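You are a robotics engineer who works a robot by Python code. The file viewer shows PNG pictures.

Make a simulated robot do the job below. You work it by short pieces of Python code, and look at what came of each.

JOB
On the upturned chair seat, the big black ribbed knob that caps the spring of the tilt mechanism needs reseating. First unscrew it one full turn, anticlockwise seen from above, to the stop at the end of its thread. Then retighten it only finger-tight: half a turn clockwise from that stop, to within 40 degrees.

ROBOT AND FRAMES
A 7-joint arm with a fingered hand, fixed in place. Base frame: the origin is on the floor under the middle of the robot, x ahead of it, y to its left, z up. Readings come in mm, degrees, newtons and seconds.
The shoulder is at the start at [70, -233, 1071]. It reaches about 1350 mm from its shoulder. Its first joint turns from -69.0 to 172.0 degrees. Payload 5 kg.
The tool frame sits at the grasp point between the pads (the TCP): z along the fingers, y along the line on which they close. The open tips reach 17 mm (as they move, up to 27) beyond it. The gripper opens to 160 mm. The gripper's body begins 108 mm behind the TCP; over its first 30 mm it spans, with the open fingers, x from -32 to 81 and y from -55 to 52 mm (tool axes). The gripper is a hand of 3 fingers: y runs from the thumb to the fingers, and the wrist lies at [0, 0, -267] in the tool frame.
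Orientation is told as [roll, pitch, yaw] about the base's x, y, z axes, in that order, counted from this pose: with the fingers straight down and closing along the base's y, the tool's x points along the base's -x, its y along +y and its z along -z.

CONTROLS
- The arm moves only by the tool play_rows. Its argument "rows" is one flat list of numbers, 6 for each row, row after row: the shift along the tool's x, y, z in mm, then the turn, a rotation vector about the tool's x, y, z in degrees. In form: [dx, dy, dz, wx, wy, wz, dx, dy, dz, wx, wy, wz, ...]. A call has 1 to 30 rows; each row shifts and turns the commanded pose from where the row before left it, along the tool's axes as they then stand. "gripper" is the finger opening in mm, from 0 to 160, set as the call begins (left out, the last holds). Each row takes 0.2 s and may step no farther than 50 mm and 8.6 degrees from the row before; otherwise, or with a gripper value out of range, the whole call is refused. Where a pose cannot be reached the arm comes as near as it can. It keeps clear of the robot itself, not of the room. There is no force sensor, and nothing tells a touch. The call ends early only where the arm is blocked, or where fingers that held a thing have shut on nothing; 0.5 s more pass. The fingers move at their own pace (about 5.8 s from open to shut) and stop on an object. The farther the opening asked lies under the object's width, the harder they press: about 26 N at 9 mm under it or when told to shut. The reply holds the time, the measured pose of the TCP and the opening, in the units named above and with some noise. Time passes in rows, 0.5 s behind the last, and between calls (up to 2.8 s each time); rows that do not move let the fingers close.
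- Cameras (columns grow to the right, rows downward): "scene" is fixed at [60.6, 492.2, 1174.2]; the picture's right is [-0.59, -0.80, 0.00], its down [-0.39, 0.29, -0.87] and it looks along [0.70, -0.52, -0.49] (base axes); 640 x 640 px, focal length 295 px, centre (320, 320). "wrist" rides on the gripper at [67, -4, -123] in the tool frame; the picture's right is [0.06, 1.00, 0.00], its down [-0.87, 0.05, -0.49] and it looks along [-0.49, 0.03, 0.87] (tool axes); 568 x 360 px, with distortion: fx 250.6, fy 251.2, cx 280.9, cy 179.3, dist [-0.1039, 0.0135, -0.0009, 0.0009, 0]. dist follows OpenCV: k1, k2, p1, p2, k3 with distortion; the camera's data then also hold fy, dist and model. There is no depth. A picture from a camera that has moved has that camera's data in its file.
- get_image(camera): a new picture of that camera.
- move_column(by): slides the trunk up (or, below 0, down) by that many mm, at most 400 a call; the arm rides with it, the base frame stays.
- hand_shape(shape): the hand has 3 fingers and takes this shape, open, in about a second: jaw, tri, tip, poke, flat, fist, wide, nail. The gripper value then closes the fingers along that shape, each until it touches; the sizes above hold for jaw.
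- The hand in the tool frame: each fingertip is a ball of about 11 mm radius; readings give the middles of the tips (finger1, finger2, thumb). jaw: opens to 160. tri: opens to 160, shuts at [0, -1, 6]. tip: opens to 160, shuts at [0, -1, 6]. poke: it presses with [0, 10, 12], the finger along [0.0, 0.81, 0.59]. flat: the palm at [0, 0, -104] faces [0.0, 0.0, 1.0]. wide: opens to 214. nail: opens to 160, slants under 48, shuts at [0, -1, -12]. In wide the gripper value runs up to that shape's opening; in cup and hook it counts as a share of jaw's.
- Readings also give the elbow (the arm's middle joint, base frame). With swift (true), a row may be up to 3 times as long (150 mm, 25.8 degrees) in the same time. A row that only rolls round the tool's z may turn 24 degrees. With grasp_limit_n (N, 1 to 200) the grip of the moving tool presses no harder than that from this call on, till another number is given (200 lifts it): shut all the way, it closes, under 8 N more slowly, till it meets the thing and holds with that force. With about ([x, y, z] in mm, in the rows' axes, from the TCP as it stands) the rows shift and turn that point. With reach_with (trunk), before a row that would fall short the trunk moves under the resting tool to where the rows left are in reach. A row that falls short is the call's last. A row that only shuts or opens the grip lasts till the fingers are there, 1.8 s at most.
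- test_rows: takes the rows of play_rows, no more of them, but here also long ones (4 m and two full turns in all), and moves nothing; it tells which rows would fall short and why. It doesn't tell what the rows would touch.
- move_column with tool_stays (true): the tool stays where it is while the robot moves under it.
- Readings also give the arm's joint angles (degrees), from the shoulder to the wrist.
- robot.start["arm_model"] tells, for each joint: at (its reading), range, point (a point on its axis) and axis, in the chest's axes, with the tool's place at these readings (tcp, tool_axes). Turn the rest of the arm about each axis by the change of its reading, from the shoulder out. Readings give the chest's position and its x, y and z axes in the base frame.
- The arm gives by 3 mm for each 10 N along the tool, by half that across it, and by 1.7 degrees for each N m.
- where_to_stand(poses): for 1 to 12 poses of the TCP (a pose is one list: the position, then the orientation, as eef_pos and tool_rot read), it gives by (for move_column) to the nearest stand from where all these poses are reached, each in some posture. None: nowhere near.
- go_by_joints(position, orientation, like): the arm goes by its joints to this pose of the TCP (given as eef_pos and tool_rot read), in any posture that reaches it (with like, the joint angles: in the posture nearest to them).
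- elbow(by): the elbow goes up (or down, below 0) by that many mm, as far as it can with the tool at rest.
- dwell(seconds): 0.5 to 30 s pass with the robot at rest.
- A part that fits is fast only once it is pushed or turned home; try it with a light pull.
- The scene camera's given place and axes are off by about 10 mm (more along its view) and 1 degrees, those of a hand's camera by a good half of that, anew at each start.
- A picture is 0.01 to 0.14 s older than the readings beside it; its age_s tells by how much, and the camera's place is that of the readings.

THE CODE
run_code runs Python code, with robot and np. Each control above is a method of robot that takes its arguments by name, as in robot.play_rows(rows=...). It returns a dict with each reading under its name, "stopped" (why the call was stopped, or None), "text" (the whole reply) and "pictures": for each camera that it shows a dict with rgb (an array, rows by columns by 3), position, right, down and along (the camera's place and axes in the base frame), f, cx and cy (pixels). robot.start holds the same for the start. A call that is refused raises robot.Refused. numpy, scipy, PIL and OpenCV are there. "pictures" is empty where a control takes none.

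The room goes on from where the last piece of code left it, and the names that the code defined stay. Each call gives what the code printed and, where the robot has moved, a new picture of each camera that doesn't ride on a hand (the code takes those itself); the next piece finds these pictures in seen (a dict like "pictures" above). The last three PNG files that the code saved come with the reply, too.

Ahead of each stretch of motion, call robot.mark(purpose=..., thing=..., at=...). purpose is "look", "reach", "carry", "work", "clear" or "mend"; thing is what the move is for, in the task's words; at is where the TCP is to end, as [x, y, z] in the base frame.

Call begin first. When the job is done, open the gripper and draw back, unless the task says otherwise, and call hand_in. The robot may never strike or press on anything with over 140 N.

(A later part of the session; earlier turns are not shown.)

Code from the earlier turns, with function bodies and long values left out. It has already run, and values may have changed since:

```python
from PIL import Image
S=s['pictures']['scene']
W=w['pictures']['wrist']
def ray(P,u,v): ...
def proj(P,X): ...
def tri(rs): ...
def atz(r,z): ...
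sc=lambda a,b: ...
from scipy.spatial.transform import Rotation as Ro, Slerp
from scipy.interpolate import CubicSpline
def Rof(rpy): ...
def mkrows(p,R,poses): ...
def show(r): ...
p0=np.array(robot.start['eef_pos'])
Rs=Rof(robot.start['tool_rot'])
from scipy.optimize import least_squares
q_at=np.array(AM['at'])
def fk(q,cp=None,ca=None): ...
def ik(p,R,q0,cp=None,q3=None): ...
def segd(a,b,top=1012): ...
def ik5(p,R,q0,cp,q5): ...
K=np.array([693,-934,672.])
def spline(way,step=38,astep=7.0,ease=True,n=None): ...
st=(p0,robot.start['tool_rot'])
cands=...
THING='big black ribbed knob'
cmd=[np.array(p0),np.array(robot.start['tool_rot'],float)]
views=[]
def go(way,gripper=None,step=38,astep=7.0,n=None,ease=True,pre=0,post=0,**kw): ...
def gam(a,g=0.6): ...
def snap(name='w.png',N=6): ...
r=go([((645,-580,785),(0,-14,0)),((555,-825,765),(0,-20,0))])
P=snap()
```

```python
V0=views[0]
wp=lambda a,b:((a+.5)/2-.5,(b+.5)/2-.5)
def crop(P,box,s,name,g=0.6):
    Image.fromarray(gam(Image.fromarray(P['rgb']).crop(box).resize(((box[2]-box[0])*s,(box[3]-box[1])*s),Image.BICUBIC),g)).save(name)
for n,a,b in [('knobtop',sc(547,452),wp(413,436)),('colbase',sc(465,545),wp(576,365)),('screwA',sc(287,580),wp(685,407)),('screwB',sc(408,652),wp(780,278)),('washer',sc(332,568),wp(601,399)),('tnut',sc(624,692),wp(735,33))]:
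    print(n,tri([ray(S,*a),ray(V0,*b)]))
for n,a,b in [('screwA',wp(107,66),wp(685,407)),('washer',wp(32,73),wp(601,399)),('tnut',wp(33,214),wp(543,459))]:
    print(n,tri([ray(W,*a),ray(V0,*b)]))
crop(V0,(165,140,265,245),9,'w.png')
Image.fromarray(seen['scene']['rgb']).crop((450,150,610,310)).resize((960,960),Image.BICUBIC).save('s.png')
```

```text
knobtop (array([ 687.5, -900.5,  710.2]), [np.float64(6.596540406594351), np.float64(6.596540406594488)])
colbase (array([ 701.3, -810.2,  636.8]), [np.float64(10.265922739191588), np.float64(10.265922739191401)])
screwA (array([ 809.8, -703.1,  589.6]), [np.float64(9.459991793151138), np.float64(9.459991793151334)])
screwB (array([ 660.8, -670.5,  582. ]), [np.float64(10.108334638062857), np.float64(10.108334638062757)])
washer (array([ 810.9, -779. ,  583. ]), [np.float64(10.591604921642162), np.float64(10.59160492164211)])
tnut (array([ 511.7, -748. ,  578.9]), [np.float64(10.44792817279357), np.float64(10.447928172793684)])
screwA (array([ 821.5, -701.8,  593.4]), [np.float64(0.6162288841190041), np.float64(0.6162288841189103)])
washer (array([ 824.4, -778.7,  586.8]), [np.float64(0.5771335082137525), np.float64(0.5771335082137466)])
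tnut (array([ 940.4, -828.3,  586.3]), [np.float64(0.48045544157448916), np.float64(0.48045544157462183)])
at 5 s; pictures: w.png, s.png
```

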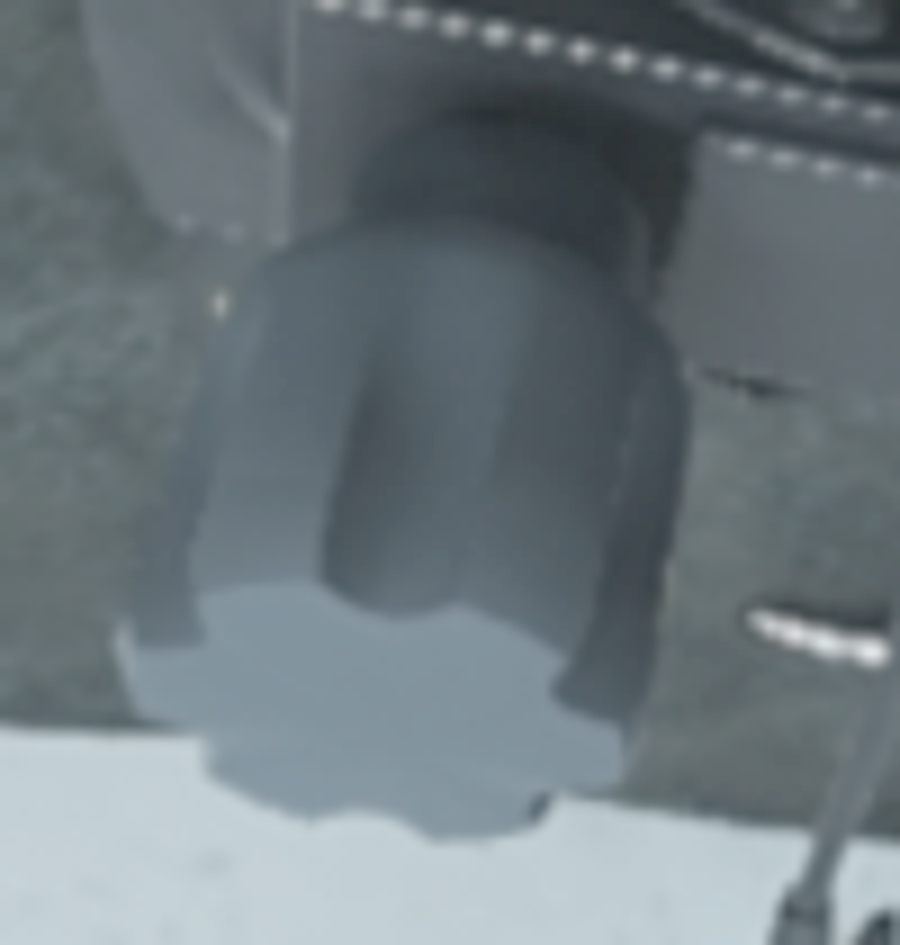

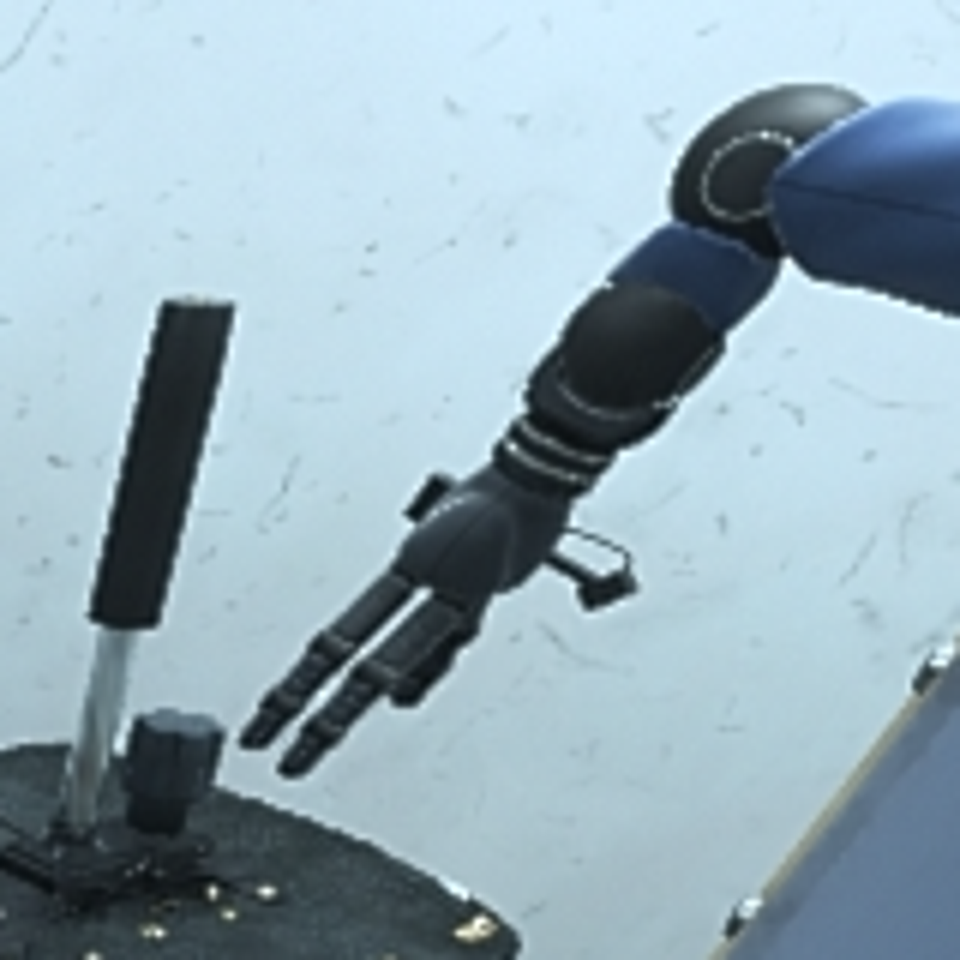

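```python
K=np.array([698,-903,690.]);col=np.array([712,-812.]);CT=1035;CB=805
def dcol(X):
    X=np.atleast_2d(X);rr=np.linalg.norm(X[:,:2]-col,axis=1)
    d1=np.hypot(np.maximum(rr-25.5,0),np.maximum(np.maximum(X[:,2]-CT,CB-X[:,2]),0))
    d2=np.hypot(np.maximum(rr-14,0),np.maximum(X[:,2]-CB,0))
    return np.minimum(d1,d2)
def handsph(w):
    F=[];B=[]
    for x,sg in((15,1),(-15,1),(0,-1)):
        a=np.array([x*1.2,sg*36,-108]);t=np.array([x,sg*(w/2+11),6]);k=np.array([x*1.15,sg*(36+0.5*(w/2+11-36)+12),-48])
        for u in np.linspace(0,1,5): F.append([*(a+(k-a)*u),16]);F.append([*(k+(t-k)*u),16-5*u])
    for y in(-22,0,22):
        for z in(-125,-145): B.append([0,y,z,36])
    B+=[[67,-4,-123,20],[-35,-20,-150,14],[-35,0,-150,14],[0,0,-185,30],[15,35,-118,21],[-15,35,-118,21]]
    return np.array(F),np.array(B)
def clear(p,R,q,w,cp=None):
    F,B=handsph(w); out=[(dcol(X[:,:3]@R.T+p)-X[:,3]).min() for X in(F,B)]
    P=fk(q,cp)[2];t=np.linspace(0,1,12)[:,None]
    w0=p+R@[0,0,-240]
    out.append(min((dcol(w0+(P[5]-w0)*t)-47).min(),(dcol(P[5]+(P[4]-P[5])*t)-47).min(),dcol(P[4])[0]-53))
    out.append((dcol(P[4]+(P[3]-P[4])*np.linspace(0,1,30)[:,None])-50).min())
    return np.array(out)
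qn=np.array(r['joint angles']);cp=np.array(r['chest position'])
for roll,pit in((0,-10),(0,-15),(0,-20),(0,-30),(-6,-10),(-8,-15),(-10,-10)):
    print('roll',roll,'pitch',pit)
    for y in(-35,-20,-5,10,25,60,90,105,120,135):
        s=''
        for q3 in(-90,-115,-140):
            q,e=ik(K,Rof((roll,pit,y)),np.array([100,65,q3,50,-70,20,-y-10.]),cp,q3); s+=' | j3 %.0f j4 %.0f j5 %.0f e%.0f '%(q[2],q[3],q[4],e)+str(clear(K,Rof((roll,pit,y)),q,84,cp).round().astype(int))
        print(' ',y,s)
```

```text
31  16 -20] | j3 -134 j4 38 j5 -84 e1 [ 32  31  17 -22] | j3 -140 j4 40 j5 -81 e0 [ 32  31  13 -28]
roll 0 pitch -15
  -35  | j3 -90 j4 74 j5 -74 e0 [-1 -1 13 28] | j3 -115 j4 75 j5 -69 e0 [-1 -1 13 24] | j3 -140 j4 77 j5 -63 e0 [-1 -1 13 21]
  -20  | j3 -90 j4 73 j5 -72 e0 [ 6  8 28 45] | j3 -115 j4 74 j5 -68 e0 [ 6  8 28 41] | j3 -140 j4 76 j5 -62 e0 [ 6  8 28 37]
  -5  | j3 -90 j4 71 j5 -72 e0 [ 5 15 42 58] | j3 -115 j4 72 j5 -67 e0 [ 5 15 42 53] | j3 -140 j4 74 j5 -61 e0 [ 5 15 42 48]
  10  | j3 -90 j4 68 j5 -73 e0 [10 23 54 67] | j3 -115 j4 69 j5 -68 e0 [10 23 54 61] | j3 -140 j4 71 j5 -61 e0 [10 23 52 55]
  25  | j3 -90 j4 63 j5 -75 e0 [17 33 64 72] | j3 -115 j4 65 j5 -69 e0 [17 33 61 64] | j3 -140 j4 67 j5 -62 e0 [17 33 54 57]
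  60  | j3 -96 j4 47 j5 -84 e1 [47 55 73 75] | j3 -115 j4 50 j5 -78 e0 [47 55 60 62] | j3 -140 j4 55 j5 -67 e0 [47 55 45 48]
  90  | j3 -125 j4 37 j5 -84 e3 [72 57 48 27] | j3 -127 j4 36 j5 -84 e1 [72 57 48 24] | j3 -140 j4 40 j5 -77 e0 [72 57 36 16]
  105  | j3 -137 j4 33 j5 -84 e5 [59 51 38 -4] | j3 -139 j4 31 j5 -84 e3 [59 51 38 -8] | j3 -142 j4 29 j5 -84 e0 [ 59  51  38 -15]
  120  | j3 -145 j4 30 j5 -84 e6 [ 45  46  31 -32] | j3 -147 j4 29 j5 -84 e5 [ 45  46  32 -36] | j3 -147 j4 29 j5 -84 e5 [ 45  46  32 -36]
  135  | j3 -147 j4 31 j5 -84 e9 [ 32  40  25 -49] | j3 -147 j4 31 j5 -84 e9 [ 32  40  25 -49] | j3 -147 j4 31 j5 -84 e9 [ 32  40  25 -49]
roll 0 pitch -20
  -35  | j3 -90 j4 80 j5 -69 e0 [-3 -1 20 47] | j3 -115 j4 80 j5 -65 e0 [-3 -1 20 44] | j3 -140 j4 81 j5 -60 e0 [-3 -1 20 42]
  -20  | j3 -90 j4 78 j5 -66 e0 [ 7  9 38 67] | j3 -115 j4 79 j5 -63 e0 [ 7  9 38 65] | j3 -140 j4 80 j5 -59 e0 [ 7  9 38 62]
  -5  | j3 -90 j4 76 j5 -65 e0 [ 6 19 55 81] | j3 -115 j4 76 j5 -62 e0 [ 6 19 55 79] | j3 -140 j4 77 j5 -58 e0 [ 6 19 55 76]
  10  | j3 -90 j4 71 j5 -67 e0 [11 30 69 91] | j3 -115 j4 72 j5 -63 e0 [11 30 69 87] | j3 -140 j4 73 j5 -58 e0 [11 30 69 84]
  25  | j3 -90 j4 65 j5 -70 e0 [17 41 81 95] | j3 -115 j4 67 j5 -65 e0 [17 41 81 90] | j3 -140 j4 69 j5 -58 e0 [17 41 81 85]
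  60  | j3 -95 j4 44 j5 -84 e1 [47 66 94 94] | j3 -115 j4 47 j5 -77 e0 [47 66 80 81] | j3 -140 j4 53 j5 -65 e0 [47 66 66 68]
  90  | j3 -137 j4 29 j5 -84 e6 [72 70 56 18] | j3 -141 j4 27 j5 -84 e4 [72 70 55 11] | j3 -146 j4 26 j5 -83 e1 [72 70 53  3]
  105  | j3 -147 j4 28 j5 -84 e15 [ 59  65  42 -13] | j3 -147 j4 28 j5 -84 e15 [ 59  65  42 -13] | j3 -147 j4 28 j5 -84 e15 [ 59  65  42 -13]
  120  | j3 -147 j4 31 j5 -84 e25 [ 45  58  31 -28] | j3 -147 j4 31 j5 -84 e25 [ 45  58  31 -28] | j3 -147 j4 31 j5 -84 e25 [ 45  58  31 -28]
  135  | j3 -147 j4 33 j5 -84 e31 [ 32  49  22 -45] | j3 -147 j4 33 j5 -84 e31 [ 32  49  22 -45] | j3 -147 j4 33 j5 -84 e31 [ 32  49  22 -45]
roll 0 pitch -30
  -35  | j3 -90 j4 88 j5 -57 e0 [-4  2 42 88] | j3 -115 j4 88 j5 -56 e0 [-4  2 42 88] | j3 -140 j4 89 j5 -54 e0 [-4  2 42 87]
  -20  | j3 -90 j4 87 j5 -53 e0 [  5  16  64 114] | j3 -115 j4 87 j5 -53 e0 [  5  16  64 114] | j3 -140 j4 87 j5 -52 e0 [  5  16  64 114]
  -5  | j3 -90 j4 83 j5 -51 e0 [  8  31  83 131] | j3 -115 j4 83 j5 -51 e0 [  8  31  83 131] | j3 -140 j4 83 j5 -51 e0 [  8  31  83 131]
  10  | j3 -90 j4 77 j5 -53 e0 [ 12  46 101 140] | j3 -115 j4 78 j5 -52 e0 [ 12  46 101 139] | j3 -140 j4 78 j5 -51 e0 [ 12  46 101 139]
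  25  | j3 -90 j4 70 j5 -59 e0 [ 17  59 115 141] | j3 -115 j4 70 j5 -56 e0 [ 17  59 115 140] | j3 -140 j4 71 j5 -51 e0 [ 17  59 115 138]
  60  | j3 -100 j4 36 j5 -84 e1 [ 48  85 129 123] | j3 -115 j4 40 j5 -77 e0 [ 48  85 117 114] | j3 -140 j4 48 j5 -61 e0 [ 48  85 104 106]
  90  | j3 -147 j4 29 j5 -80 e29 [71 92 66 32] | j3 -147 j4 29 j5 -80 e29 [71 92 66 32] | j3 -147 j4 29 j5 -80 e29 [71 92 66 32]
  105  | j3 -147 j4 30 j5 -84 e50 [58 86 48  7] | j3 -147 j4 30 j5 -84 e50 [58 86 48  7] | j3 -147 j4 30 j5 -84 e50 [58 86 48  7]
  120  | j3 -147 j4 34 j5 -84 e65 [ 44  78  30 -15] | j3 -147 j4 34 j5 -84 e65 [ 44  78  30 -15] | j3 -147 j4 34 j5 -84 e65 [ 44  78  30 -15]
  135  | j3 -147 j4 36 j5 -84 e75 [ 31  67  17 -40] | j3 -147 j4 36 j5 -84 e75 [ 31  67  17 -40] | j3 -147 j4 36 j5 -84 e75 [ 31  67  17 -40]
roll -6 pitch -10
  -35  | j3 -90 j4 69 j5 -82 e0 [ -3 -13 -18 -14] | j3 -115 j4 70 j5 -76 e0 [ -3 -13 -25 -22] | j3 -140 j4 72 j5 -68 e0 [ -3 -13 -31 -28]
  -20  | j3 -90 j4 70 j5 -79 e0 [ 0 -8 -4  2] | j3 -115 j4 71 j5 -74 e0 [ 0 -8 -7 -4] | j3 -140 j4 73 j5 -66 e0 [  0  -8 -13 -10]
  -5  | j3 -90 j4 70 j5 -77 e0 [ 1  0  9 18] | j3 -115 j4 72 j5 -72 e0 [ 1  0  9 12] | j3 -140 j4 73 j5 -65 e0 [1 0 3 6]
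  10  | j3 -90 j4 70 j5 -76 e0 [ 3  6 22 32] | j3 -115 j4 71 j5 -71 e0 [ 3  6 22 25] | j3 -140 j4 73 j5 -64 e0 [ 3  6 17 20]
  25  | j3 -90 j4 68 j5 -76 e0 [14 17 33 43] | j3 -115 j4 69 j5 -70 e0 [14 17 33 36] | j3 -140 j4 71 j5 -63 e0 [14 17 27 30]
  60  | j3 -90 j4 60 j5 -79 e0 [46 40 55 59] | j3 -115 j4 62 j5 -73 e0 [46 40 45 48] | j3 -140 j4 65 j5 -64 e0 [46 40 36 39]
  90  | j3 -96 j4 50 j5 -84 e1 [69 44 59 61] | j3 -115 j4 52 j5 -78 e0 [69 44 46 49] | j3 -140 j4 56 j5 -68 e0 [69 44 30 33]
  105  | j3 -108 j4 46 j5 -84 e1 [61 43 51 48] | j3 -115 j4 46 j5 -82 e0 [61 43 45 43] | j3 -140 j4 51 j5 -71 e0 [61 43 26 26]
  120  | j3 -118 j4 42 j5 -84 e2 [47 44 41 30] | j3 -120 j4 41 j5 -84 e0 [47 44 41 28] | j3 -140 j4 46 j5 -74 e0 [47 44 23 14]
  135  | j3 -127 j4 39 j5 -84 e3 [33 39 32  9] | j3 -128 j4 38 j5 -84 e1 [33 39 33  7] | j3 -140 j4 41 j5 -78 e0 [33 39 22 -1]
roll -8 pitch -15
  -35  | j3 -90 j4 74 j5 -78 e0 [ -6 -21 -19 -10] | j3 -115 j4 76 j5 -73 e0 [ -6 -21 -19 -13] | j3 -140 j4 77 j5 -66 e0 [ -6 -21 -19 -15]
  -20  | j3 -90 j4 76 j5 -74 e0 [ -1 -10  -1  15] | j3 -115 j4 77 j5 -70 e0 [ -1 -10  -1  12] | j3 -140 j4 78 j5 -64 e0 [ -1 -10  -1   9]
  -5  | j3 -90 j4 76 j5 -71 e0 [-1 -1 17 37] | j3 -115 j4 77 j5 -67 e0 [-1 -1 17 34] | j3 -140 j4 78 j5 -62 e0 [-1 -1 17 31]
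  10  | j3 -90 j4 75 j5 -70 e0 [ 4 11 33 55] | j3 -115 j4 76 j5 -66 e0 [ 4 11 33 52] | j3 -140 j4 77 j5 -60 e0 [ 4 11 33 48]
  25  | j3 -90 j4 73 j5 -69 e0 [16 24 48 68] | j3 -115 j4 74 j5 -65 e0 [16 24 48 64] | j3 -140 j4 75 j5 -60 e0 [16 24 48 60]
  60  | j3 -90 j4 61 j5 -75 e0 [45 52 75 83] | j3 -115 j4 63 j5 -69 e0 [45 52 71 74] | j3 -140 j4 65 j5 -61 e0 [45 52 64 67]
  90  | j3 -97 j4 46 j5 -84 e1 [73 58 81 81] | j3 -115 j4 48 j5 -78 e0 [73 58 68 69] | j3 -140 j4 53 j5 -67 e0 [73 58 52 55]
  105  | j3 -115 j4 39 j5 -84 e2 [61 58 66 55] | j3 -117 j4 38 j5 -84 e0 [61 58 65 53] | j3 -140 j4 45 j5 -72 e0 [61 58 46 39]
  120  | j3 -131 j4 33 j5 -84 e4 [47 56 50 21] | j3 -134 j4 32 j5 -84 e2 [47 56 50 16] | j3 -140 j4 33 j5 -81 e0 [47 56 45 11]
  135  | j3 -144 j4 29 j5 -84 e7 [ 34  50  39 -15] | j3 -147 j4 27 j5 -84 e5 [ 34  50  39 -20] | j3 -147 j4 27 j5 -84 e5 [ 34  50  39 -20]
roll -10 pitch -10
  -35  | j3 -90 j4 68 j5 -84 e0 [ -5 -22 -36 -33] | j3 -115 j4 70 j5 -78 e0 [ -5 -22 -43 -40] | j3 -140 j4 72 j5 -70 e0 [ -5 -22 -48 -45]
  -20  | j3 -90 j4 71 j5 -80 e0 [ -3 -18 -21 -14] | j3 -115 j4 73 j5 -75 e0 [ -3 -18 -23 -20] | j3 -140 j4 74 j5 -67 e0 [ -3 -18 -27 -24]
  -5  | j3 -90 j4 73 j5 -77 e0 [-2 -8 -4  6] | j3 -115 j4 74 j5 -72 e0 [-2 -8 -4  1] | j3 -140 j4 76 j5 -65 e0 [-2 -8 -6 -3]
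  10  | j3 -90 j4 73 j5 -75 e0 [ 0  1 12 25] | j3 -115 j4 74 j5 -70 e0 [ 0  1 12 21] | j3 -140 j4 76 j5 -63 e0 [ 0  1 12 16]
  25  | j3 -90 j4 72 j5 -73 e0 [13 13 26 41] | j3 -115 j4 74 j5 -68 e0 [13 13 26 36] | j3 -140 j4 75 j5 -62 e0 [13 13 26 32]
  60  | j3 -90 j4 66 j5 -74 e0 [46 38 55 65] | j3 -115 j4 67 j5 -69 e0 [46 38 55 58] | j3 -140 j4 69 j5 -62 e0 [46 38 48 51]
  90  | j3 -90 j4 55 j5 -81 e0 [69 46 71 74] | j3 -115 j4 57 j5 -74 e0 [69 46 57 60] | j3 -140 j4 61 j5 -64 e0 [69 46 46 49]
  105  | j3 -96 j4 48 j5 -84 e1 [61 48 70 71] | j3 -115 j4 51 j5 -78 e0 [61 48 56 58] | j3 -140 j4 55 j5 -67 e0 [61 48 41 44]
  120  | j3 -110 j4 43 j5 -84 e2 [48 49 59 54] | j3 -115 j4 43 j5 -83 e0 [48 49 56 50] | j3 -140 j4 49 j5 -71 e0 [48 49 36 34]
  135  | j3 -123 j4 38 j5 -84 e3 [34 45 47 29] | j3 -125 j4 37 j5 -84 e1 [34 45 47 26] | j3 -140 j4 42 j5 -76 e0 [34 45 33 17]
at 5 s; pictures: none, as the robot has not moved
```

```python
robot.mark(purpose='reach',thing=THING,at=[645,-905,768])
r=go([((598,-876,768),(-2,-18,6)),((645,-905,768),(-5,-15,14))],gripper=92,n=10)
V1=snap()
Image.fromarray(robot.get_image(camera='scene')['pictures']['scene']['rgb']).crop((440,150,600,310)).resize((960,960),Image.BICUBIC).save('s.png')
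```

```text
clock: 7.2
eef_pos: [644.5, -903.6, 769.3]
tool_rot: [-5.0, -15.0, 14.0]
grip_width: 90.7
shape: jaw
fingertips: [[14.9, 56.1, 6.4], [-14.3, 56.5, 5.9], [0.0, -58.2, 4.5]]
joint angles: [103.2, 87.6, -97.1, 79.8, -80.0, 0.0, -21.3]
elbow: [128.3, -792.5, 1081.4]
joints allow a turn about the tool's z of: [190.0, -150.0]
trunk travel left (down, up): [-461.0, 479.0]
chest position: [1.9, -6.1, 1070.8]
chest axes: [[1.0, -0.0001, -0.0024], [0.0001, 1.0, 0.0071], [0.0024, -0.0071, 1.0]]
at 7 s; pictures: scene, w.png, s.png
```

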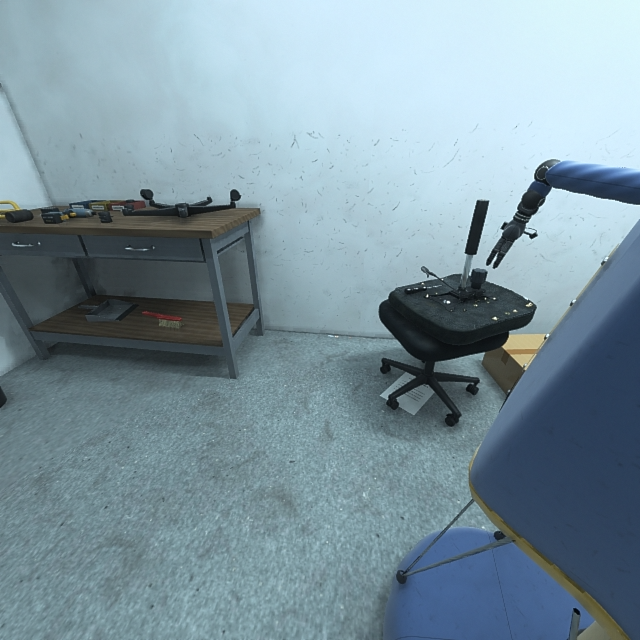

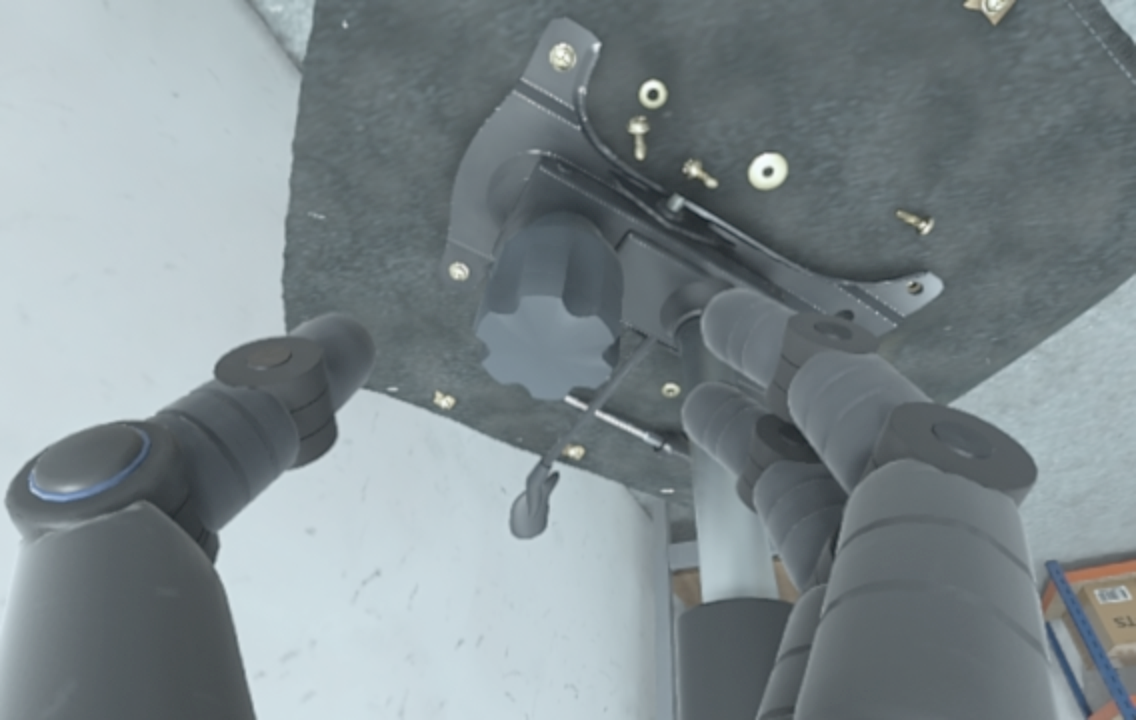

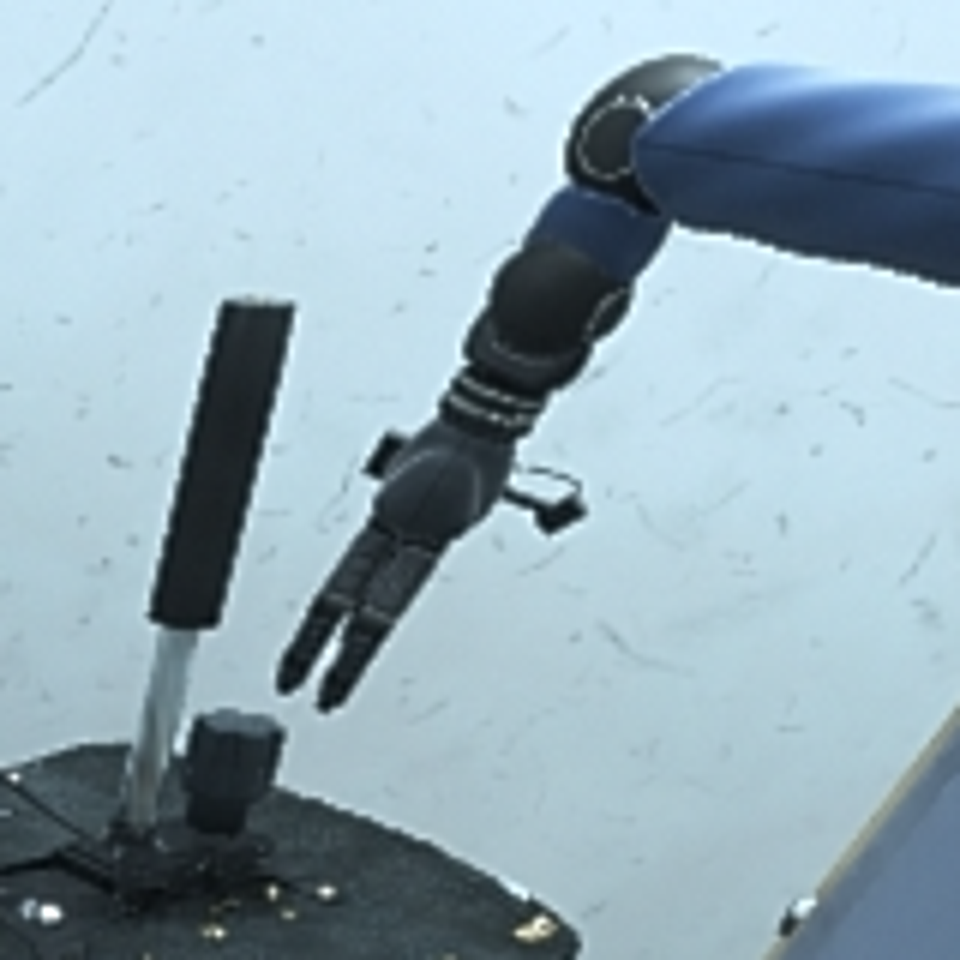

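```python
crop(V1,(225,95,335,210),8,'w.png')
crop(V1,(130,130,400,240),4,'w2.png')
def cent(P,u,v,rad=5):
    g=P['rgb'].astype(float).mean(2)
    for _ in range(4):
        yy,xx=np.mgrid[0:g.shape[0],0:g.shape[1]];m=((xx-u)**2+(yy-v)**2<=rad**2)
        bg=np.percentile(g[m],15);wt=np.clip((g-bg-12)/50,0,1)*m
        u,v=(wt*xx).sum()/wt.sum(),(wt*yy).sum()/wt.sum()
    return u,v
obs={'screwC':[(V0,387,185,8),(V1,562,57,9)],'w1':[(V0,470,191,8),(V1,653,94,9)],'w2':[(V0,595,222,11),(V1,768,171,12)],
'w3':[(W,32,73,7),(V0,601,399,4),(V1,670,390,6)],'tn':[(W,33,214,8),(V0,543,459,0),(V1,574,452,6)],'screwA':[(W,107,66,8),(V0,685,407,6)],'hB':[(V0,780,278,0),(V1,915,288,0)],'st':[(V0,217,211,0),(V1,345,24,0)]}
OB={k:[(P,np.array(cent(P,*wp(a,b),rad) if rad else wp(a,b))) for P,a,b,rad in v] for k,v in obs.items()}
for k,v in OB.items(): print(k,[u*2 for P,u in v],*tri([ray(P,*u) for P,u in v]))
print('knob',tri([ray(V0,*wp(413,436)),ray(V1,*wp(547,349))]))
Rt=Rof(r['tool_rot']);pt=np.array(r['eef_pos'])
CAM=dict(V1);CAM['position']=Rt.T@(V1['position']-pt)
for k in('right','down','along'):CAM[k]=Rt.T@V1[k]
print(CAM['position'],proj(CAM,np.array(r['fingertips']))*2+.5)
def atx(rr,x):o,d=rr;return o+d*(x-o[0])/d[0]
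for n,p,xs in[('f1 knuckle',(955,440),(28,31)),('f1 kn edge',(1037,470),(28,31)),('f1 dip',(832,328),(25,28)),('f1 dip edge',(878,345),(25,28)),('th knuckle',(90,462),(15,19)),('th edge',(7,505),(12,15))]:
    print(n,[atx(ray(CAM,*wp(*p)),x) for x in xs])
```

```text
screwC [array([385.5, 184.4]), array([561.2,  55. ])] [ 616.4 -932.9  587.9] [np.float64(0.6945224182228293), np.float64(0.6945224182228789)]
w1 [array([469.6, 190.8]), array([651.9,  92.8])] [ 619.9 -881.9  585.5] [np.float64(0.8580318424314665), np.float64(0.8580318424316683)]
w2 [array([594.5, 221.6]), array([767.1, 170. ])] [ 637.3 -803.2  584.9] [np.float64(1.0005710690205614), np.float64(1.0005710690205731)]
w3 [array([32.3, 72.7]), array([600.8, 397.6]), array([669.9, 388.7])] [ 824.9 -778.5  586.5] [np.float64(0.42272797430943776), np.float64(1.3715186152005383), np.float64(1.0887973472160373)]
tn [array([ 32.6, 213.3]), array([542.5, 458.5]), array([573.5, 450.7])] [ 940.1 -827.5  587.2] [np.float64(0.7470556859343471), np.float64(1.082320060233609), np.float64(1.0504626146902047)]
screwA [array([105.9,  64.6]), array([684.4, 407.4])] [ 821.2 -701.8  594.3] [np.float64(0.1734695873119327), np.float64(0.17346958731218629)]
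hB [array([779.5, 277.5]), array([914.5, 287.5])] [ 673.6 -665.9  583.8] [np.float64(1.2902014558501405), np.float64(1.2902014558500725)]
st [array([216.5, 210.5]), array([344.5,  23.5])] [  628.3 -1040.2   603.1] [np.float64(0.4526114471023984), np.float64(0.45261144710241114)]
knob (array([ 700. , -902.6,  711.7]), [np.float64(1.466536105958918), np.float64(1.4665361059590267)])
[  66.5   -5.1 -124.2] [[765.6 302.1]
 [743.6 389.1]
 [366.5 329.6]]
f1 knuckle [array([ 28.,  52., -73.]), array([ 31. ,  47.6, -77. ])]
f1 kn edge [array([ 28. ,  60.5, -79.2]), array([ 31. ,  55.4, -82.7])]
f1 dip [array([ 25. ,  54.6, -31.2]), array([ 28. ,  50.2, -38. ])]
f1 dip edge [array([ 25. ,  61.3, -38.1]), array([ 28. ,  56.5, -44.3])]
th knuckle [array([ 15. , -73.9, -72.7]), array([ 19. , -68.6, -76.7])]
th edge [array([ 12. , -83.5, -80.3]), array([ 15. , -79.2, -82.7])]
at 7 s; pictures: w.png, w2.png
```

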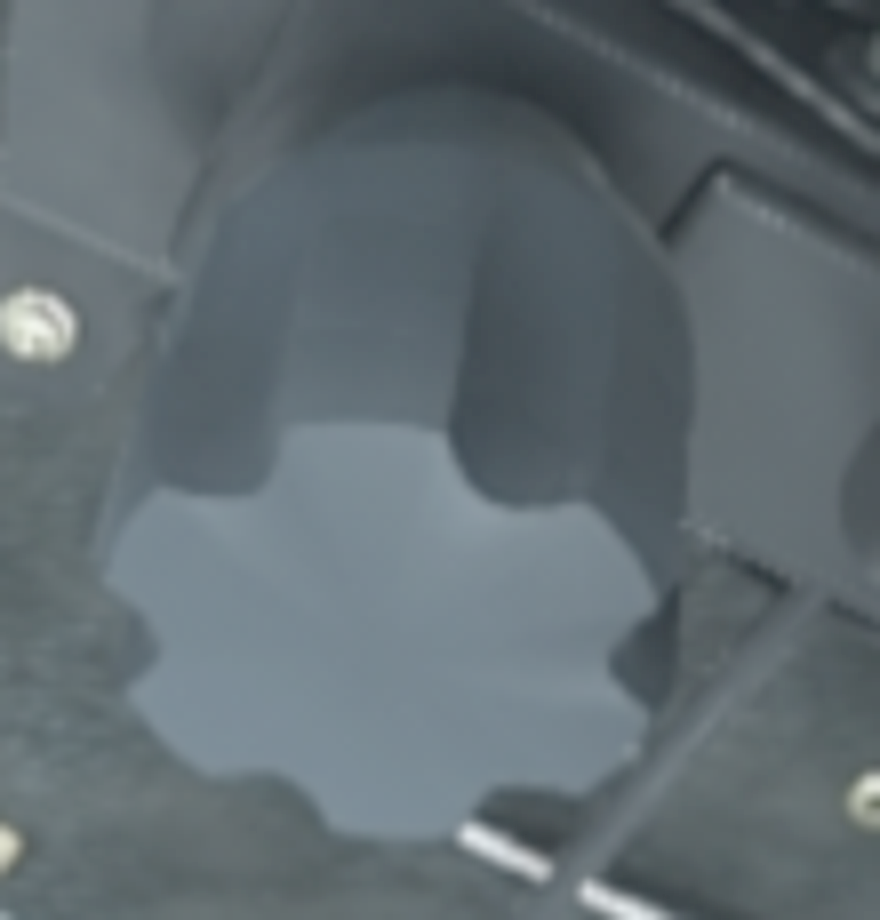

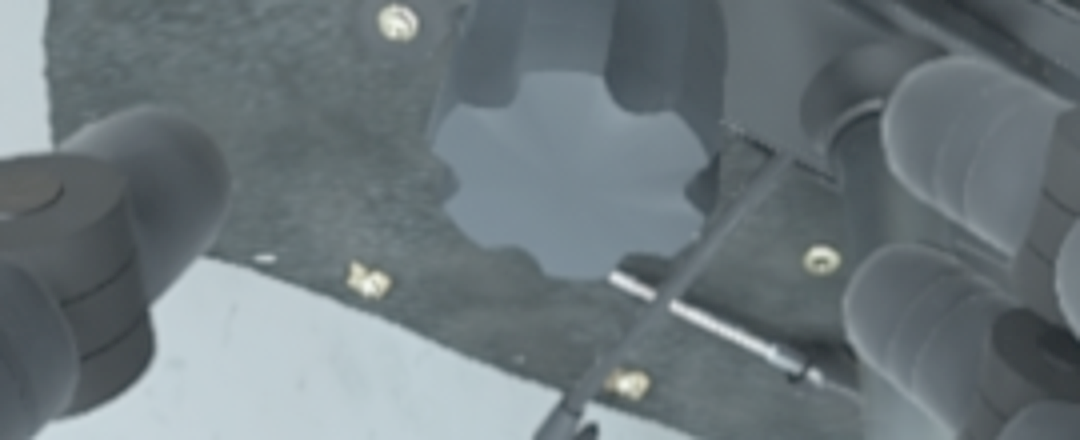

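```python
def panel(P,cx,cy,h=28,s=8,g=0.6):
    return gam(Image.fromarray(P['rgb']).crop((cx-h,cy-h,cx+h,cy+h)).resize((2*h*s,2*h*s),Image.BICUBIC),g).copy()
PAN=[(V1,368,163),(V1,357,207),(V1,169,174),(V0,427,166),(V0,410,210),(V0,113,172)]
ims=[panel(*p) for p in PAN]
Image.fromarray(np.vstack([np.hstack(ims[:3]),np.hstack(ims[3:])])).save('w.png')
```

```text
at 7 s; pictures: w.png
```

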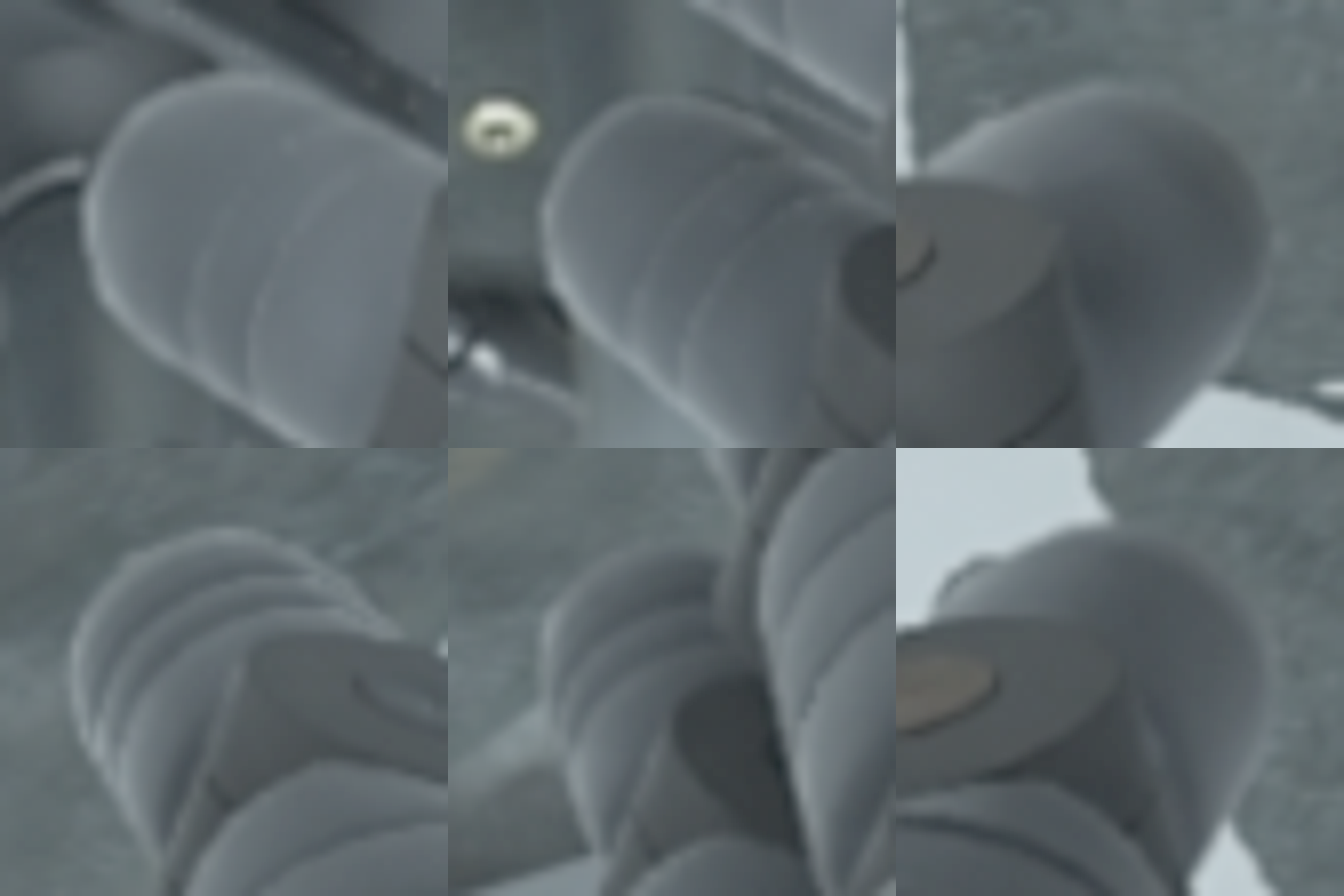

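```python
edge=[[(82,230),(100,150),(150,95),(230,70),(98,295)],[(541,225),(560,160),(605,112),(675,94),(555,285)],[(1272,230),(1245,155),(1190,102),(1110,82),(1252,310)],
[(71,680),(90,610),(145,553),(230,527),(82,740)],[(540,670),(556,610),(605,565),(670,548),(550,720)],[(1272,680),(1250,610),(1195,552),(1115,524),(1258,755)]]
tips=[[14.8,56.3,6.2],[-14.7,56.3,6.1],[-0.2,-58.2,4.6],[14.6,89.6,6.4],[-15,89.7,6.6],[-0.3,-91.6,4.7]]
EP=[[(PAN[i][1]-28+(a-448*(i%3))/8-.5,PAN[i][2]-28+(b-448*(i//3))/8-.5) for a,b in e] for i,e in enumerate(edge)]
def Rc(P):
    M=np.c_[P['right'],P['down'],P['along']];u,_,v=np.linalg.svd(M);return u@v
def fix(P,x):
    Q=dict(P);R=Rc(P);Q['position']=P['position']+R@x[:3];R=R@Ro.from_rotvec(x[3:6],degrees=True).as_matrix()
    Q['right'],Q['down'],Q['along']=R.T;return Q
for P,p,o in[(W,p0,robot.start['tool_rot']),(V0,[555.5,-825.1,765.2],[-.1,-20,-.1]),(V1,r['eef_pos'],r['tool_rot']),(V1,*cmd)]:
    print(Rof(o).T@(P['position']-p))
CAM['position']=np.array([66.8,-4.4,-123.2])
names=[k for k in OB if k not in('st',)]
X0=np.array([tri([ray(P,*u) for P,u in OB[k]])[0] for k in names])
def res(x):
    C=fix(CAM,x);e=[]
    for i in range(6):
        for u in EP[i]:
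            o,d=ray(C,*u);e.append((np.linalg.norm(np.cross(np.array(tips[i])-o,d))-x[6+(i%3==2)])/0.4)
    for k,X in zip(names,x[8:].reshape(-1,3)):
        for P,u in OB[k]: e+=list((proj(fix(P,x),X)[0]-u)/0.5)
    return np.r_[e,x[:3]/6,x[3:6]/0.6,(x[6:8]-11)/1.]
sol=least_squares(res,np.r_[np.zeros(6),11,11,X0.ravel()],diff_step=None);XC=sol.x[:6]
print(sol.x[:8].round(2).tolist(),'rms',np.sqrt(np.mean(sol.fun**2)));print(sol.fun)
print(dict(zip(names,sol.x[8:].reshape(-1,3))))
F0,F1=fix(V0,XC),fix(V1,XC)
c1=lambda a,b:(225+a/8-.5,95+b/8-.5);c0=lambda a,b:(165+a/9-.5,140+b/9-.5)
rim1=[c1(*p) for p in[(283,427),(447,430),(588,502),(657,605),(652,712),(580,792),(465,830),(330,830),(205,775),(127,692),(104,582),(160,487)]]
rim0=[c0(*p) for p in[(200,597),(320,582),(465,603),(568,657),(620,725),(620,785),(530,826),(425,838),(305,820),(208,772),(140,705),(132,648)]]
def rk(x):
    e=[]
    for P,rim in((F1,rim1),(F0,rim0)):
        for u in rim: e.append(np.linalg.norm(atz(ray(P,*u),x[2])[:2]-x[:2])-x[3])
    return e
kk=least_squares(rk,[700,-903,712,32]);print('knob',kk.x,kk.fun)
for P,rim in((F1,rim1),(F0,rim0)):
    d=np.array([atz(ray(P,*u),kk.x[2])[:2]-kk.x[:2] for u in rim]);print(np.degrees(np.arctan2(d[:,1],d[:,0])))
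# column from its edges
def rcol(x):
    e=[]
    for P,u,rad in[(F0,wp(555,380),x[2]),(F0,wp(597,380),-x[2]),(F0,wp(548,610),x[2]),(F0,wp(600,610),-x[2]),(F0,wp(522,640),x[3]),(F0,wp(625,640),-x[3]),(F0,wp(519,715),x[3]),(F0,wp(627,715),-x[3]),(F1,wp(677,625),x[3]),(F1,wp(681,710),x[3]),(F1,wp(701,590),x[2]),(F1,wp(778,590),-x[2])]:
        o,d=ray(P,*u);n=np.array([-d[1],d[0]])/np.linalg.norm(d[:2]);e.append((x[:2]-o[:2])@n-rad)
    return e
cc=least_squares(rcol,[712,-812,14,25]);print('col',cc.x,cc.fun)
def hitcyl(rr,c,rad):
    o,d=rr;a=d[:2]@d[:2];b=(o[:2]-c)@d[:2];q=(o[:2]-c)@(o[:2]-c)-rad**2;return o+d*(-b-np.sqrt(b*b-a*q))/a
print('sleeve bottom',hitcyl(ray(F0,*wp(573,619)),cc.x[:2],cc.x[3]))
print('grip bottom',hitcyl(ray(F0,*c0(450,218)),kk.x[:2],34),'groove end',hitcyl(ray(F0,*c0(440,330)),kk.x[:2],33))
for P,u in[(F0,c0(690,400)),(F0,c0(660,620)),(F0,c0(205,380)),(F0,c0(150,540)),(F1,c1(693,350)),(F1,c1(680,600)),(F1,c1(92,540))]:
    o,d=ray(P,*u);n=np.array([-d[1],d[0]])/np.linalg.norm(d[:2]);t=(kk.x[:2]-o[:2])@d[:2]/(d[:2]@d[:2]);print('side r %.1f z %.0f'%((kk.x[:2]-o[:2])@n,(o+t*d)[2]))
```

```text
[  64.1   -5.6 -122.4]
[  65.    -4.7 -122.7]
[  66.5   -5.1 -124.2]
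[  66.3   -3.7 -125.6]
[10.27, -7.13, 5.71, -0.17, -0.57, -0.13, 11.02, 12.79] rms 0.8033018923518164
[ 0.6  1.3  1.3 -0.1 -0.   1.   1.   0.8 -0.8  0.   2.   2.   1.4 -1.1 -0.2 -0.4  0.2  0.5  0.2 -0.8 -0.3 -0.2 -1.2 -2.5 -0.7 -0.6 -0.4 -0.4 -1.2 -0.9 -0.3 -0.3  0.2  0.3 -0.2 -0.2  0.1  0.2 -0.1
 -0.1  0.   0.1  0.4 -0.  -1.5  0.7  1.1 -0.3 -0.  -0.1  0.3 -0.  -0.3  0.  -0.2  0.2  0.2 -0.3  0.2  0.3 -0.1 -0.3  1.7 -1.2  1.  -0.3 -1.  -0.2  0.   1.8]
{'screwC': array([ 614.1, -926. ,  581.7]), 'w1': array([ 618. , -875.4,  578.5]), 'w2': array([ 635.9, -797.3,  577.2]), 'w3': array([ 821. , -774.2,  580.5]), 'tn': array([ 936.2, -823.3,  581.5]), 'screwA': array([ 817.7, -697.1,  587.9]), 'hB': array([ 672.5, -661.3,  575.4])}
knob [ 698.7 -895.5  704.9   31. ] [ 0.2  0.6  0.4 -0.1 -0.4 -0.7 -1.1  0.3  0.3  0.2  0.1 -0.1 -0.7 -0.9  0.6  0.4  0.   1.2 -0.7  0.1  1.  -0.3 -0.3 -0. ]
[-147.  -177.4  152.6  124.1   94.1   64.1   33.8    2.7  -28.1  -56.3  -87.5 -117. ]
[-146.8 -177.6  151.   123.4   94.1   66.2   32.     1.6  -28.3  -57.2  -89.1 -114.9]
col [ 716.3 -802.1   13.8   24.3] [ 1.   0.5 -1.   0.7  0.3 -0.6 -0.6 -0.3  0.  -0.6  0.9 -0.3]
sleeve bottom [ 692.  -803.9  796.6]
grip bottom [ 664.9 -892.   650.1] groove end [ 666.2 -889.8  668. ]
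side r -32.1 z 646
side r -33.0 z 684
side r 33.0 z 663
side r 33.1 z 689
side r -32.6 z 647
side r -32.2 z 695
side r 33.5 z 704
at 7 s; pictures: none, as the robot has not moved
```

```python
CC=fix(CAM,XC);print(CC['position'])
for n,p,xs in[('f1 knuckle',(955,440),(28,31)),('f1 kn edge',(1037,470),(28,31)),('f1 dip',(832,328),(25,28)),('f1 dip edge',(878,345),(25,28)),('th knuckle',(90,462),(15,19)),('th edge',(7,505),(12,15))]:
    print(n,[atx(ray(CC,*wp(*p)),x) for x in xs])
col=cc.x[:2].copy();CB=796;CT=1028;K=np.array([698.7,-895.5,688.])
def handsph(w):
    F=[];B=[]
    for x,sg,ky,kr in((15,1,65,19),(-15,1,65,19),(0,-1,74,21)):
        a=np.array([x,sg*38,-108]);t=np.array([x,sg*(w/2+11),6]);k=np.array([x,sg*ky,-58])
        for u in np.linspace(0,1,5): F.append([*(a+(k-a)*u),kr-3+3*u]);F.append([*(k+(t-k)*u),kr-(kr-11.5)*u*u])
    for y in(-22,0,22):
        for z in(-125,-145): B.append([0,y,z,36])
    B+=[[67,-4,-123,20],[-40,-15,-150,14],[-40,10,-150,14],[0,0,-185,30],[15,35,-118,21],[-15,35,-118,21]]
    return np.array(F),np.array(B)
cp=np.array(r['chest position'])
for roll,pit in((0,-12),(-5,-14),(-8,-10),(-10,-8),(-12,-10)):
    print('roll',roll,'pitch',pit)
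    for y in(10,18,25,65,108,120,130,140,150):
        s=''
        for q3 in(-97,-125):
            q,e=ik(K,Rof((roll,pit,y)),np.array([100,65,q3,50,-70,20,-y-10.]),cp,q3); s+=' | j3 %.0f j4 %.0f j5 %.0f j7 %.0f e%.0f '%(q[2],q[3],q[4],q[6],e)+str(clear(K,Rof((roll,pit,y)),q,82,cp).round().astype(int))
        print(' ',y,s)
```

```text
[  70.8    5.6 -114.7]
f1 knuckle [array([ 28. ,  67.8, -57.9]), array([ 31. ,  63.5, -61.8])]
f1 kn edge [array([ 28. ,  77.3, -64.6]), array([ 31. ,  72.2, -68.1])]
f1 dip [array([ 25. ,  69.5, -12.9]), array([ 28. ,  65.3, -19.6])]
f1 dip edge [array([ 25. ,  77. , -20.3]), array([ 28. ,  72.3, -26.5])]
th knuckle [array([ 15. , -69.7, -59.8]), array([ 19. , -64.3, -63.8])]
th edge [array([ 12. , -79.8, -68.3]), array([ 15. , -75.4, -70.7])]
roll 0 pitch -12
  10  | j3 -97 j4 67 j5 -74 j7 -20 e0 [ 6 23 49 56] | j3 -125 j4 68 j5 -68 j7 -16 e0 [ 6 23 45 48]
  18  | j3 -97 j4 65 j5 -75 j7 -30 e0 [13 27 54 59] | j3 -125 j4 67 j5 -68 j7 -25 e0 [13 27 47 50]
  25  | j3 -97 j4 63 j5 -76 j7 -38 e0 [19 31 58 61] | j3 -125 j4 65 j5 -69 j7 -33 e0 [19 31 48 51]
  65  | j3 -100 j4 49 j5 -84 j7 -85 e0 [56 46 62 64] | j3 -125 j4 53 j5 -75 j7 -80 e0 [56 46 45 47]
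  108  | j3 -129 j4 39 j5 -84 j7 -131 e2 [57 42 34 11] | j3 -130 j4 38 j5 -84 j7 -132 e0 [57 42 35  8]
  120  | j3 -134 j4 37 j5 -84 j7 -143 e3 [45 40 28 -5] | j3 -136 j4 36 j5 -84 j7 -144 e1 [45 40 29 -9]
  130  | j3 -137 j4 37 j5 -84 j7 -153 e3 [ 34  39  24 -17] | j3 -138 j4 36 j5 -84 j7 -154 e1 [ 34  39  25 -21]
  140  | j3 -139 j4 37 j5 -84 j7 -162 e3 [ 23  33  21 -27] | j3 -140 j4 36 j5 -84 j7 -163 e1 [ 23  33  22 -30]
  150  | j3 -139 j4 38 j5 -84 j7 -171 e3 [ 11  27  17 -32] | j3 -141 j4 37 j5 -84 j7 -172 e1 [ 11  27  19 -34]
roll -5 pitch -14
  10  | j3 -97 j4 73 j5 -70 j7 -17 e0 [ 4 18 41 57] | j3 -125 j4 74 j5 -65 j7 -13 e0 [ 4 18 41 52]
  18  | j3 -97 j4 72 j5 -70 j7 -26 e0 [11 24 48 63] | j3 -125 j4 73 j5 -65 j7 -22 e0 [11 24 48 57]
  25  | j3 -97 j4 70 j5 -71 j7 -33 e0 [18 29 54 67] | j3 -125 j4 72 j5 -65 j7 -30 e0 [18 29 54 61]
  65  | j3 -97 j4 56 j5 -78 j7 -81 e0 [54 50 75 78] | j3 -125 j4 60 j5 -70 j7 -76 e0 [54 50 61 64]
  108  | j3 -122 j4 39 j5 -84 j7 -132 e2 [58 53 54 39] | j3 -125 j4 38 j5 -84 j7 -132 e0 [58 53 53 36]
  120  | j3 -132 j4 36 j5 -84 j7 -145 e3 [46 53 44 16] | j3 -134 j4 34 j5 -84 j7 -146 e1 [46 53 44 11]
  130  | j3 -138 j4 33 j5 -84 j7 -156 e4 [36 49 38 -4] | j3 -141 j4 32 j5 -84 j7 -157 e2 [36 49 38 -9]
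  140  | j3 -143 j4 32 j5 -84 j7 -166 e5 [ 26  44  33 -22] | j3 -146 j4 30 j5 -84 j7 -167 e2 [ 26  44  34 -28]
  150  | j3 -147 j4 35 j5 -82 j7 -172 e8 [ 15  39  23 -32] | j3 -147 j4 35 j5 -82 j7 -172 e8 [ 15  39  23 -32]
roll -8 pitch -10
  10  | j3 -97 j4 73 j5 -74 j7 -16 e0 [-1  7 21 32] | j3 -125 j4 74 j5 -68 j7 -12 e0 [-1  7 21 26]
  18  | j3 -97 j4 72 j5 -73 j7 -24 e0 [ 8 13 28 39] | j3 -125 j4 74 j5 -67 j7 -21 e0 [ 8 13 28 33]
  25  | j3 -97 j4 71 j5 -73 j7 -32 e0 [15 19 34 45] | j3 -125 j4 73 j5 -67 j7 -28 e0 [15 19 34 39]
  65  | j3 -97 j4 63 j5 -76 j7 -77 e0 [54 39 61 65] | j3 -125 j4 65 j5 -68 j7 -73 e0 [54 39 52 55]
  108  | j3 -103 j4 47 j5 -84 j7 -129 e1 [57 48 63 63] | j3 -125 j4 51 j5 -76 j7 -124 e0 [57 48 47 49]
  120  | j3 -113 j4 44 j5 -84 j7 -142 e1 [46 49 55 49] | j3 -125 j4 46 j5 -80 j7 -139 e0 [46 49 45 40]
  130  | j3 -121 j4 41 j5 -84 j7 -153 e2 [35 46 47 35] | j3 -125 j4 41 j5 -83 j7 -152 e0 [35 46 44 31]
  140  | j3 -127 j4 39 j5 -84 j7 -163 e2 [25 43 40 19] | j3 -129 j4 38 j5 -84 j7 -164 e0 [25 43 40 16]
  150  | j3 -132 j4 39 j5 -83 j7 -172 e5 [15 39 31  6] | j3 -137 j4 38 j5 -82 j7 -172 e2 [15 39 30 -1]
roll -10 pitch -8
  10  | j3 -97 j4 73 j5 -75 j7 -15 e0 [-4  2  9 18] | j3 -125 j4 74 j5 -69 j7 -11 e0 [-4  2  9 12]
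  18  | j3 -97 j4 73 j5 -74 j7 -23 e0 [ 5  8 16 27] | j3 -125 j4 74 j5 -68 j7 -20 e0 [ 5  8 16 21]
  25  | j3 -97 j4 73 j5 -74 j7 -31 e0 [13 14 23 34] | j3 -125 j4 74 j5 -68 j7 -27 e0 [13 14 23 28]
  65  | j3 -97 j4 66 j5 -74 j7 -75 e0 [54 34 54 61] | j3 -125 j4 68 j5 -67 j7 -71 e0 [54 34 50 53]
  108  | j3 -97 j4 52 j5 -82 j7 -126 e0 [53 47 67 70] | j3 -125 j4 56 j5 -73 j7 -121 e0 [53 47 50 53]
  120  | j3 -103 j4 47 j5 -84 j7 -141 e0 [45 48 64 64] | j3 -125 j4 51 j5 -76 j7 -135 e0 [45 48 47 49]
  130  | j3 -111 j4 44 j5 -84 j7 -151 e1 [35 46 57 53] | j3 -125 j4 47 j5 -79 j7 -148 e0 [35 46 45 43]
  140  | j3 -119 j4 42 j5 -84 j7 -162 e2 [24 43 49 39] | j3 -125 j4 42 j5 -82 j7 -161 e0 [24 43 44 34]
  150  | j3 -124 j4 41 j5 -84 j7 -172 e4 [14 41 41 25] | j3 -130 j4 40 j5 -82 j7 -172 e1 [14 41 38 19]
roll -12 pitch -10
  10  | j3 -97 j4 76 j5 -73 j7 -13 e0 [-4  2 11 26] | j3 -125 j4 77 j5 -67 j7 -10 e0 [-4  2 11 22]
  18  | j3 -97 j4 76 j5 -71 j7 -22 e0 [ 6  9 20 37] | j3 -125 j4 77 j5 -66 j7 -19 e0 [ 6  9 20 33]
  25  | j3 -97 j4 76 j5 -71 j7 -29 e0 [14 15 27 45] | j3 -125 j4 77 j5 -65 j7 -26 e0 [14 15 27 41]
  65  | j3 -97 j4 68 j5 -71 j7 -74 e0 [53 40 63 74] | j3 -125 j4 70 j5 -65 j7 -70 e0 [53 40 63 68]
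  108  | j3 -97 j4 50 j5 -82 j7 -128 e0 [57 54 79 81] | j3 -125 j4 54 j5 -73 j7 -121 e0 [57 54 61 64]
  120  | j3 -105 j4 45 j5 -84 j7 -142 e1 [46 54 73 72] | j3 -125 j4 48 j5 -76 j7 -137 e0 [46 54 58 58]
  130  | j3 -115 j4 41 j5 -84 j7 -153 e2 [37 52 64 56] | j3 -125 j4 43 j5 -80 j7 -151 e0 [37 52 56 48]
  140  | j3 -125 j4 38 j5 -84 j7 -165 e2 [27 50 55 37] | j3 -127 j4 36 j5 -84 j7 -165 e0 [27 50 54 33]
  150  | j3 -137 j4 38 j5 -81 j7 -172 e5 [17 47 40 15] | j3 -141 j4 37 j5 -79 j7 -172 e2 [17 47 39 10]
at 7 s; pictures: none, as the robot has not moved
```

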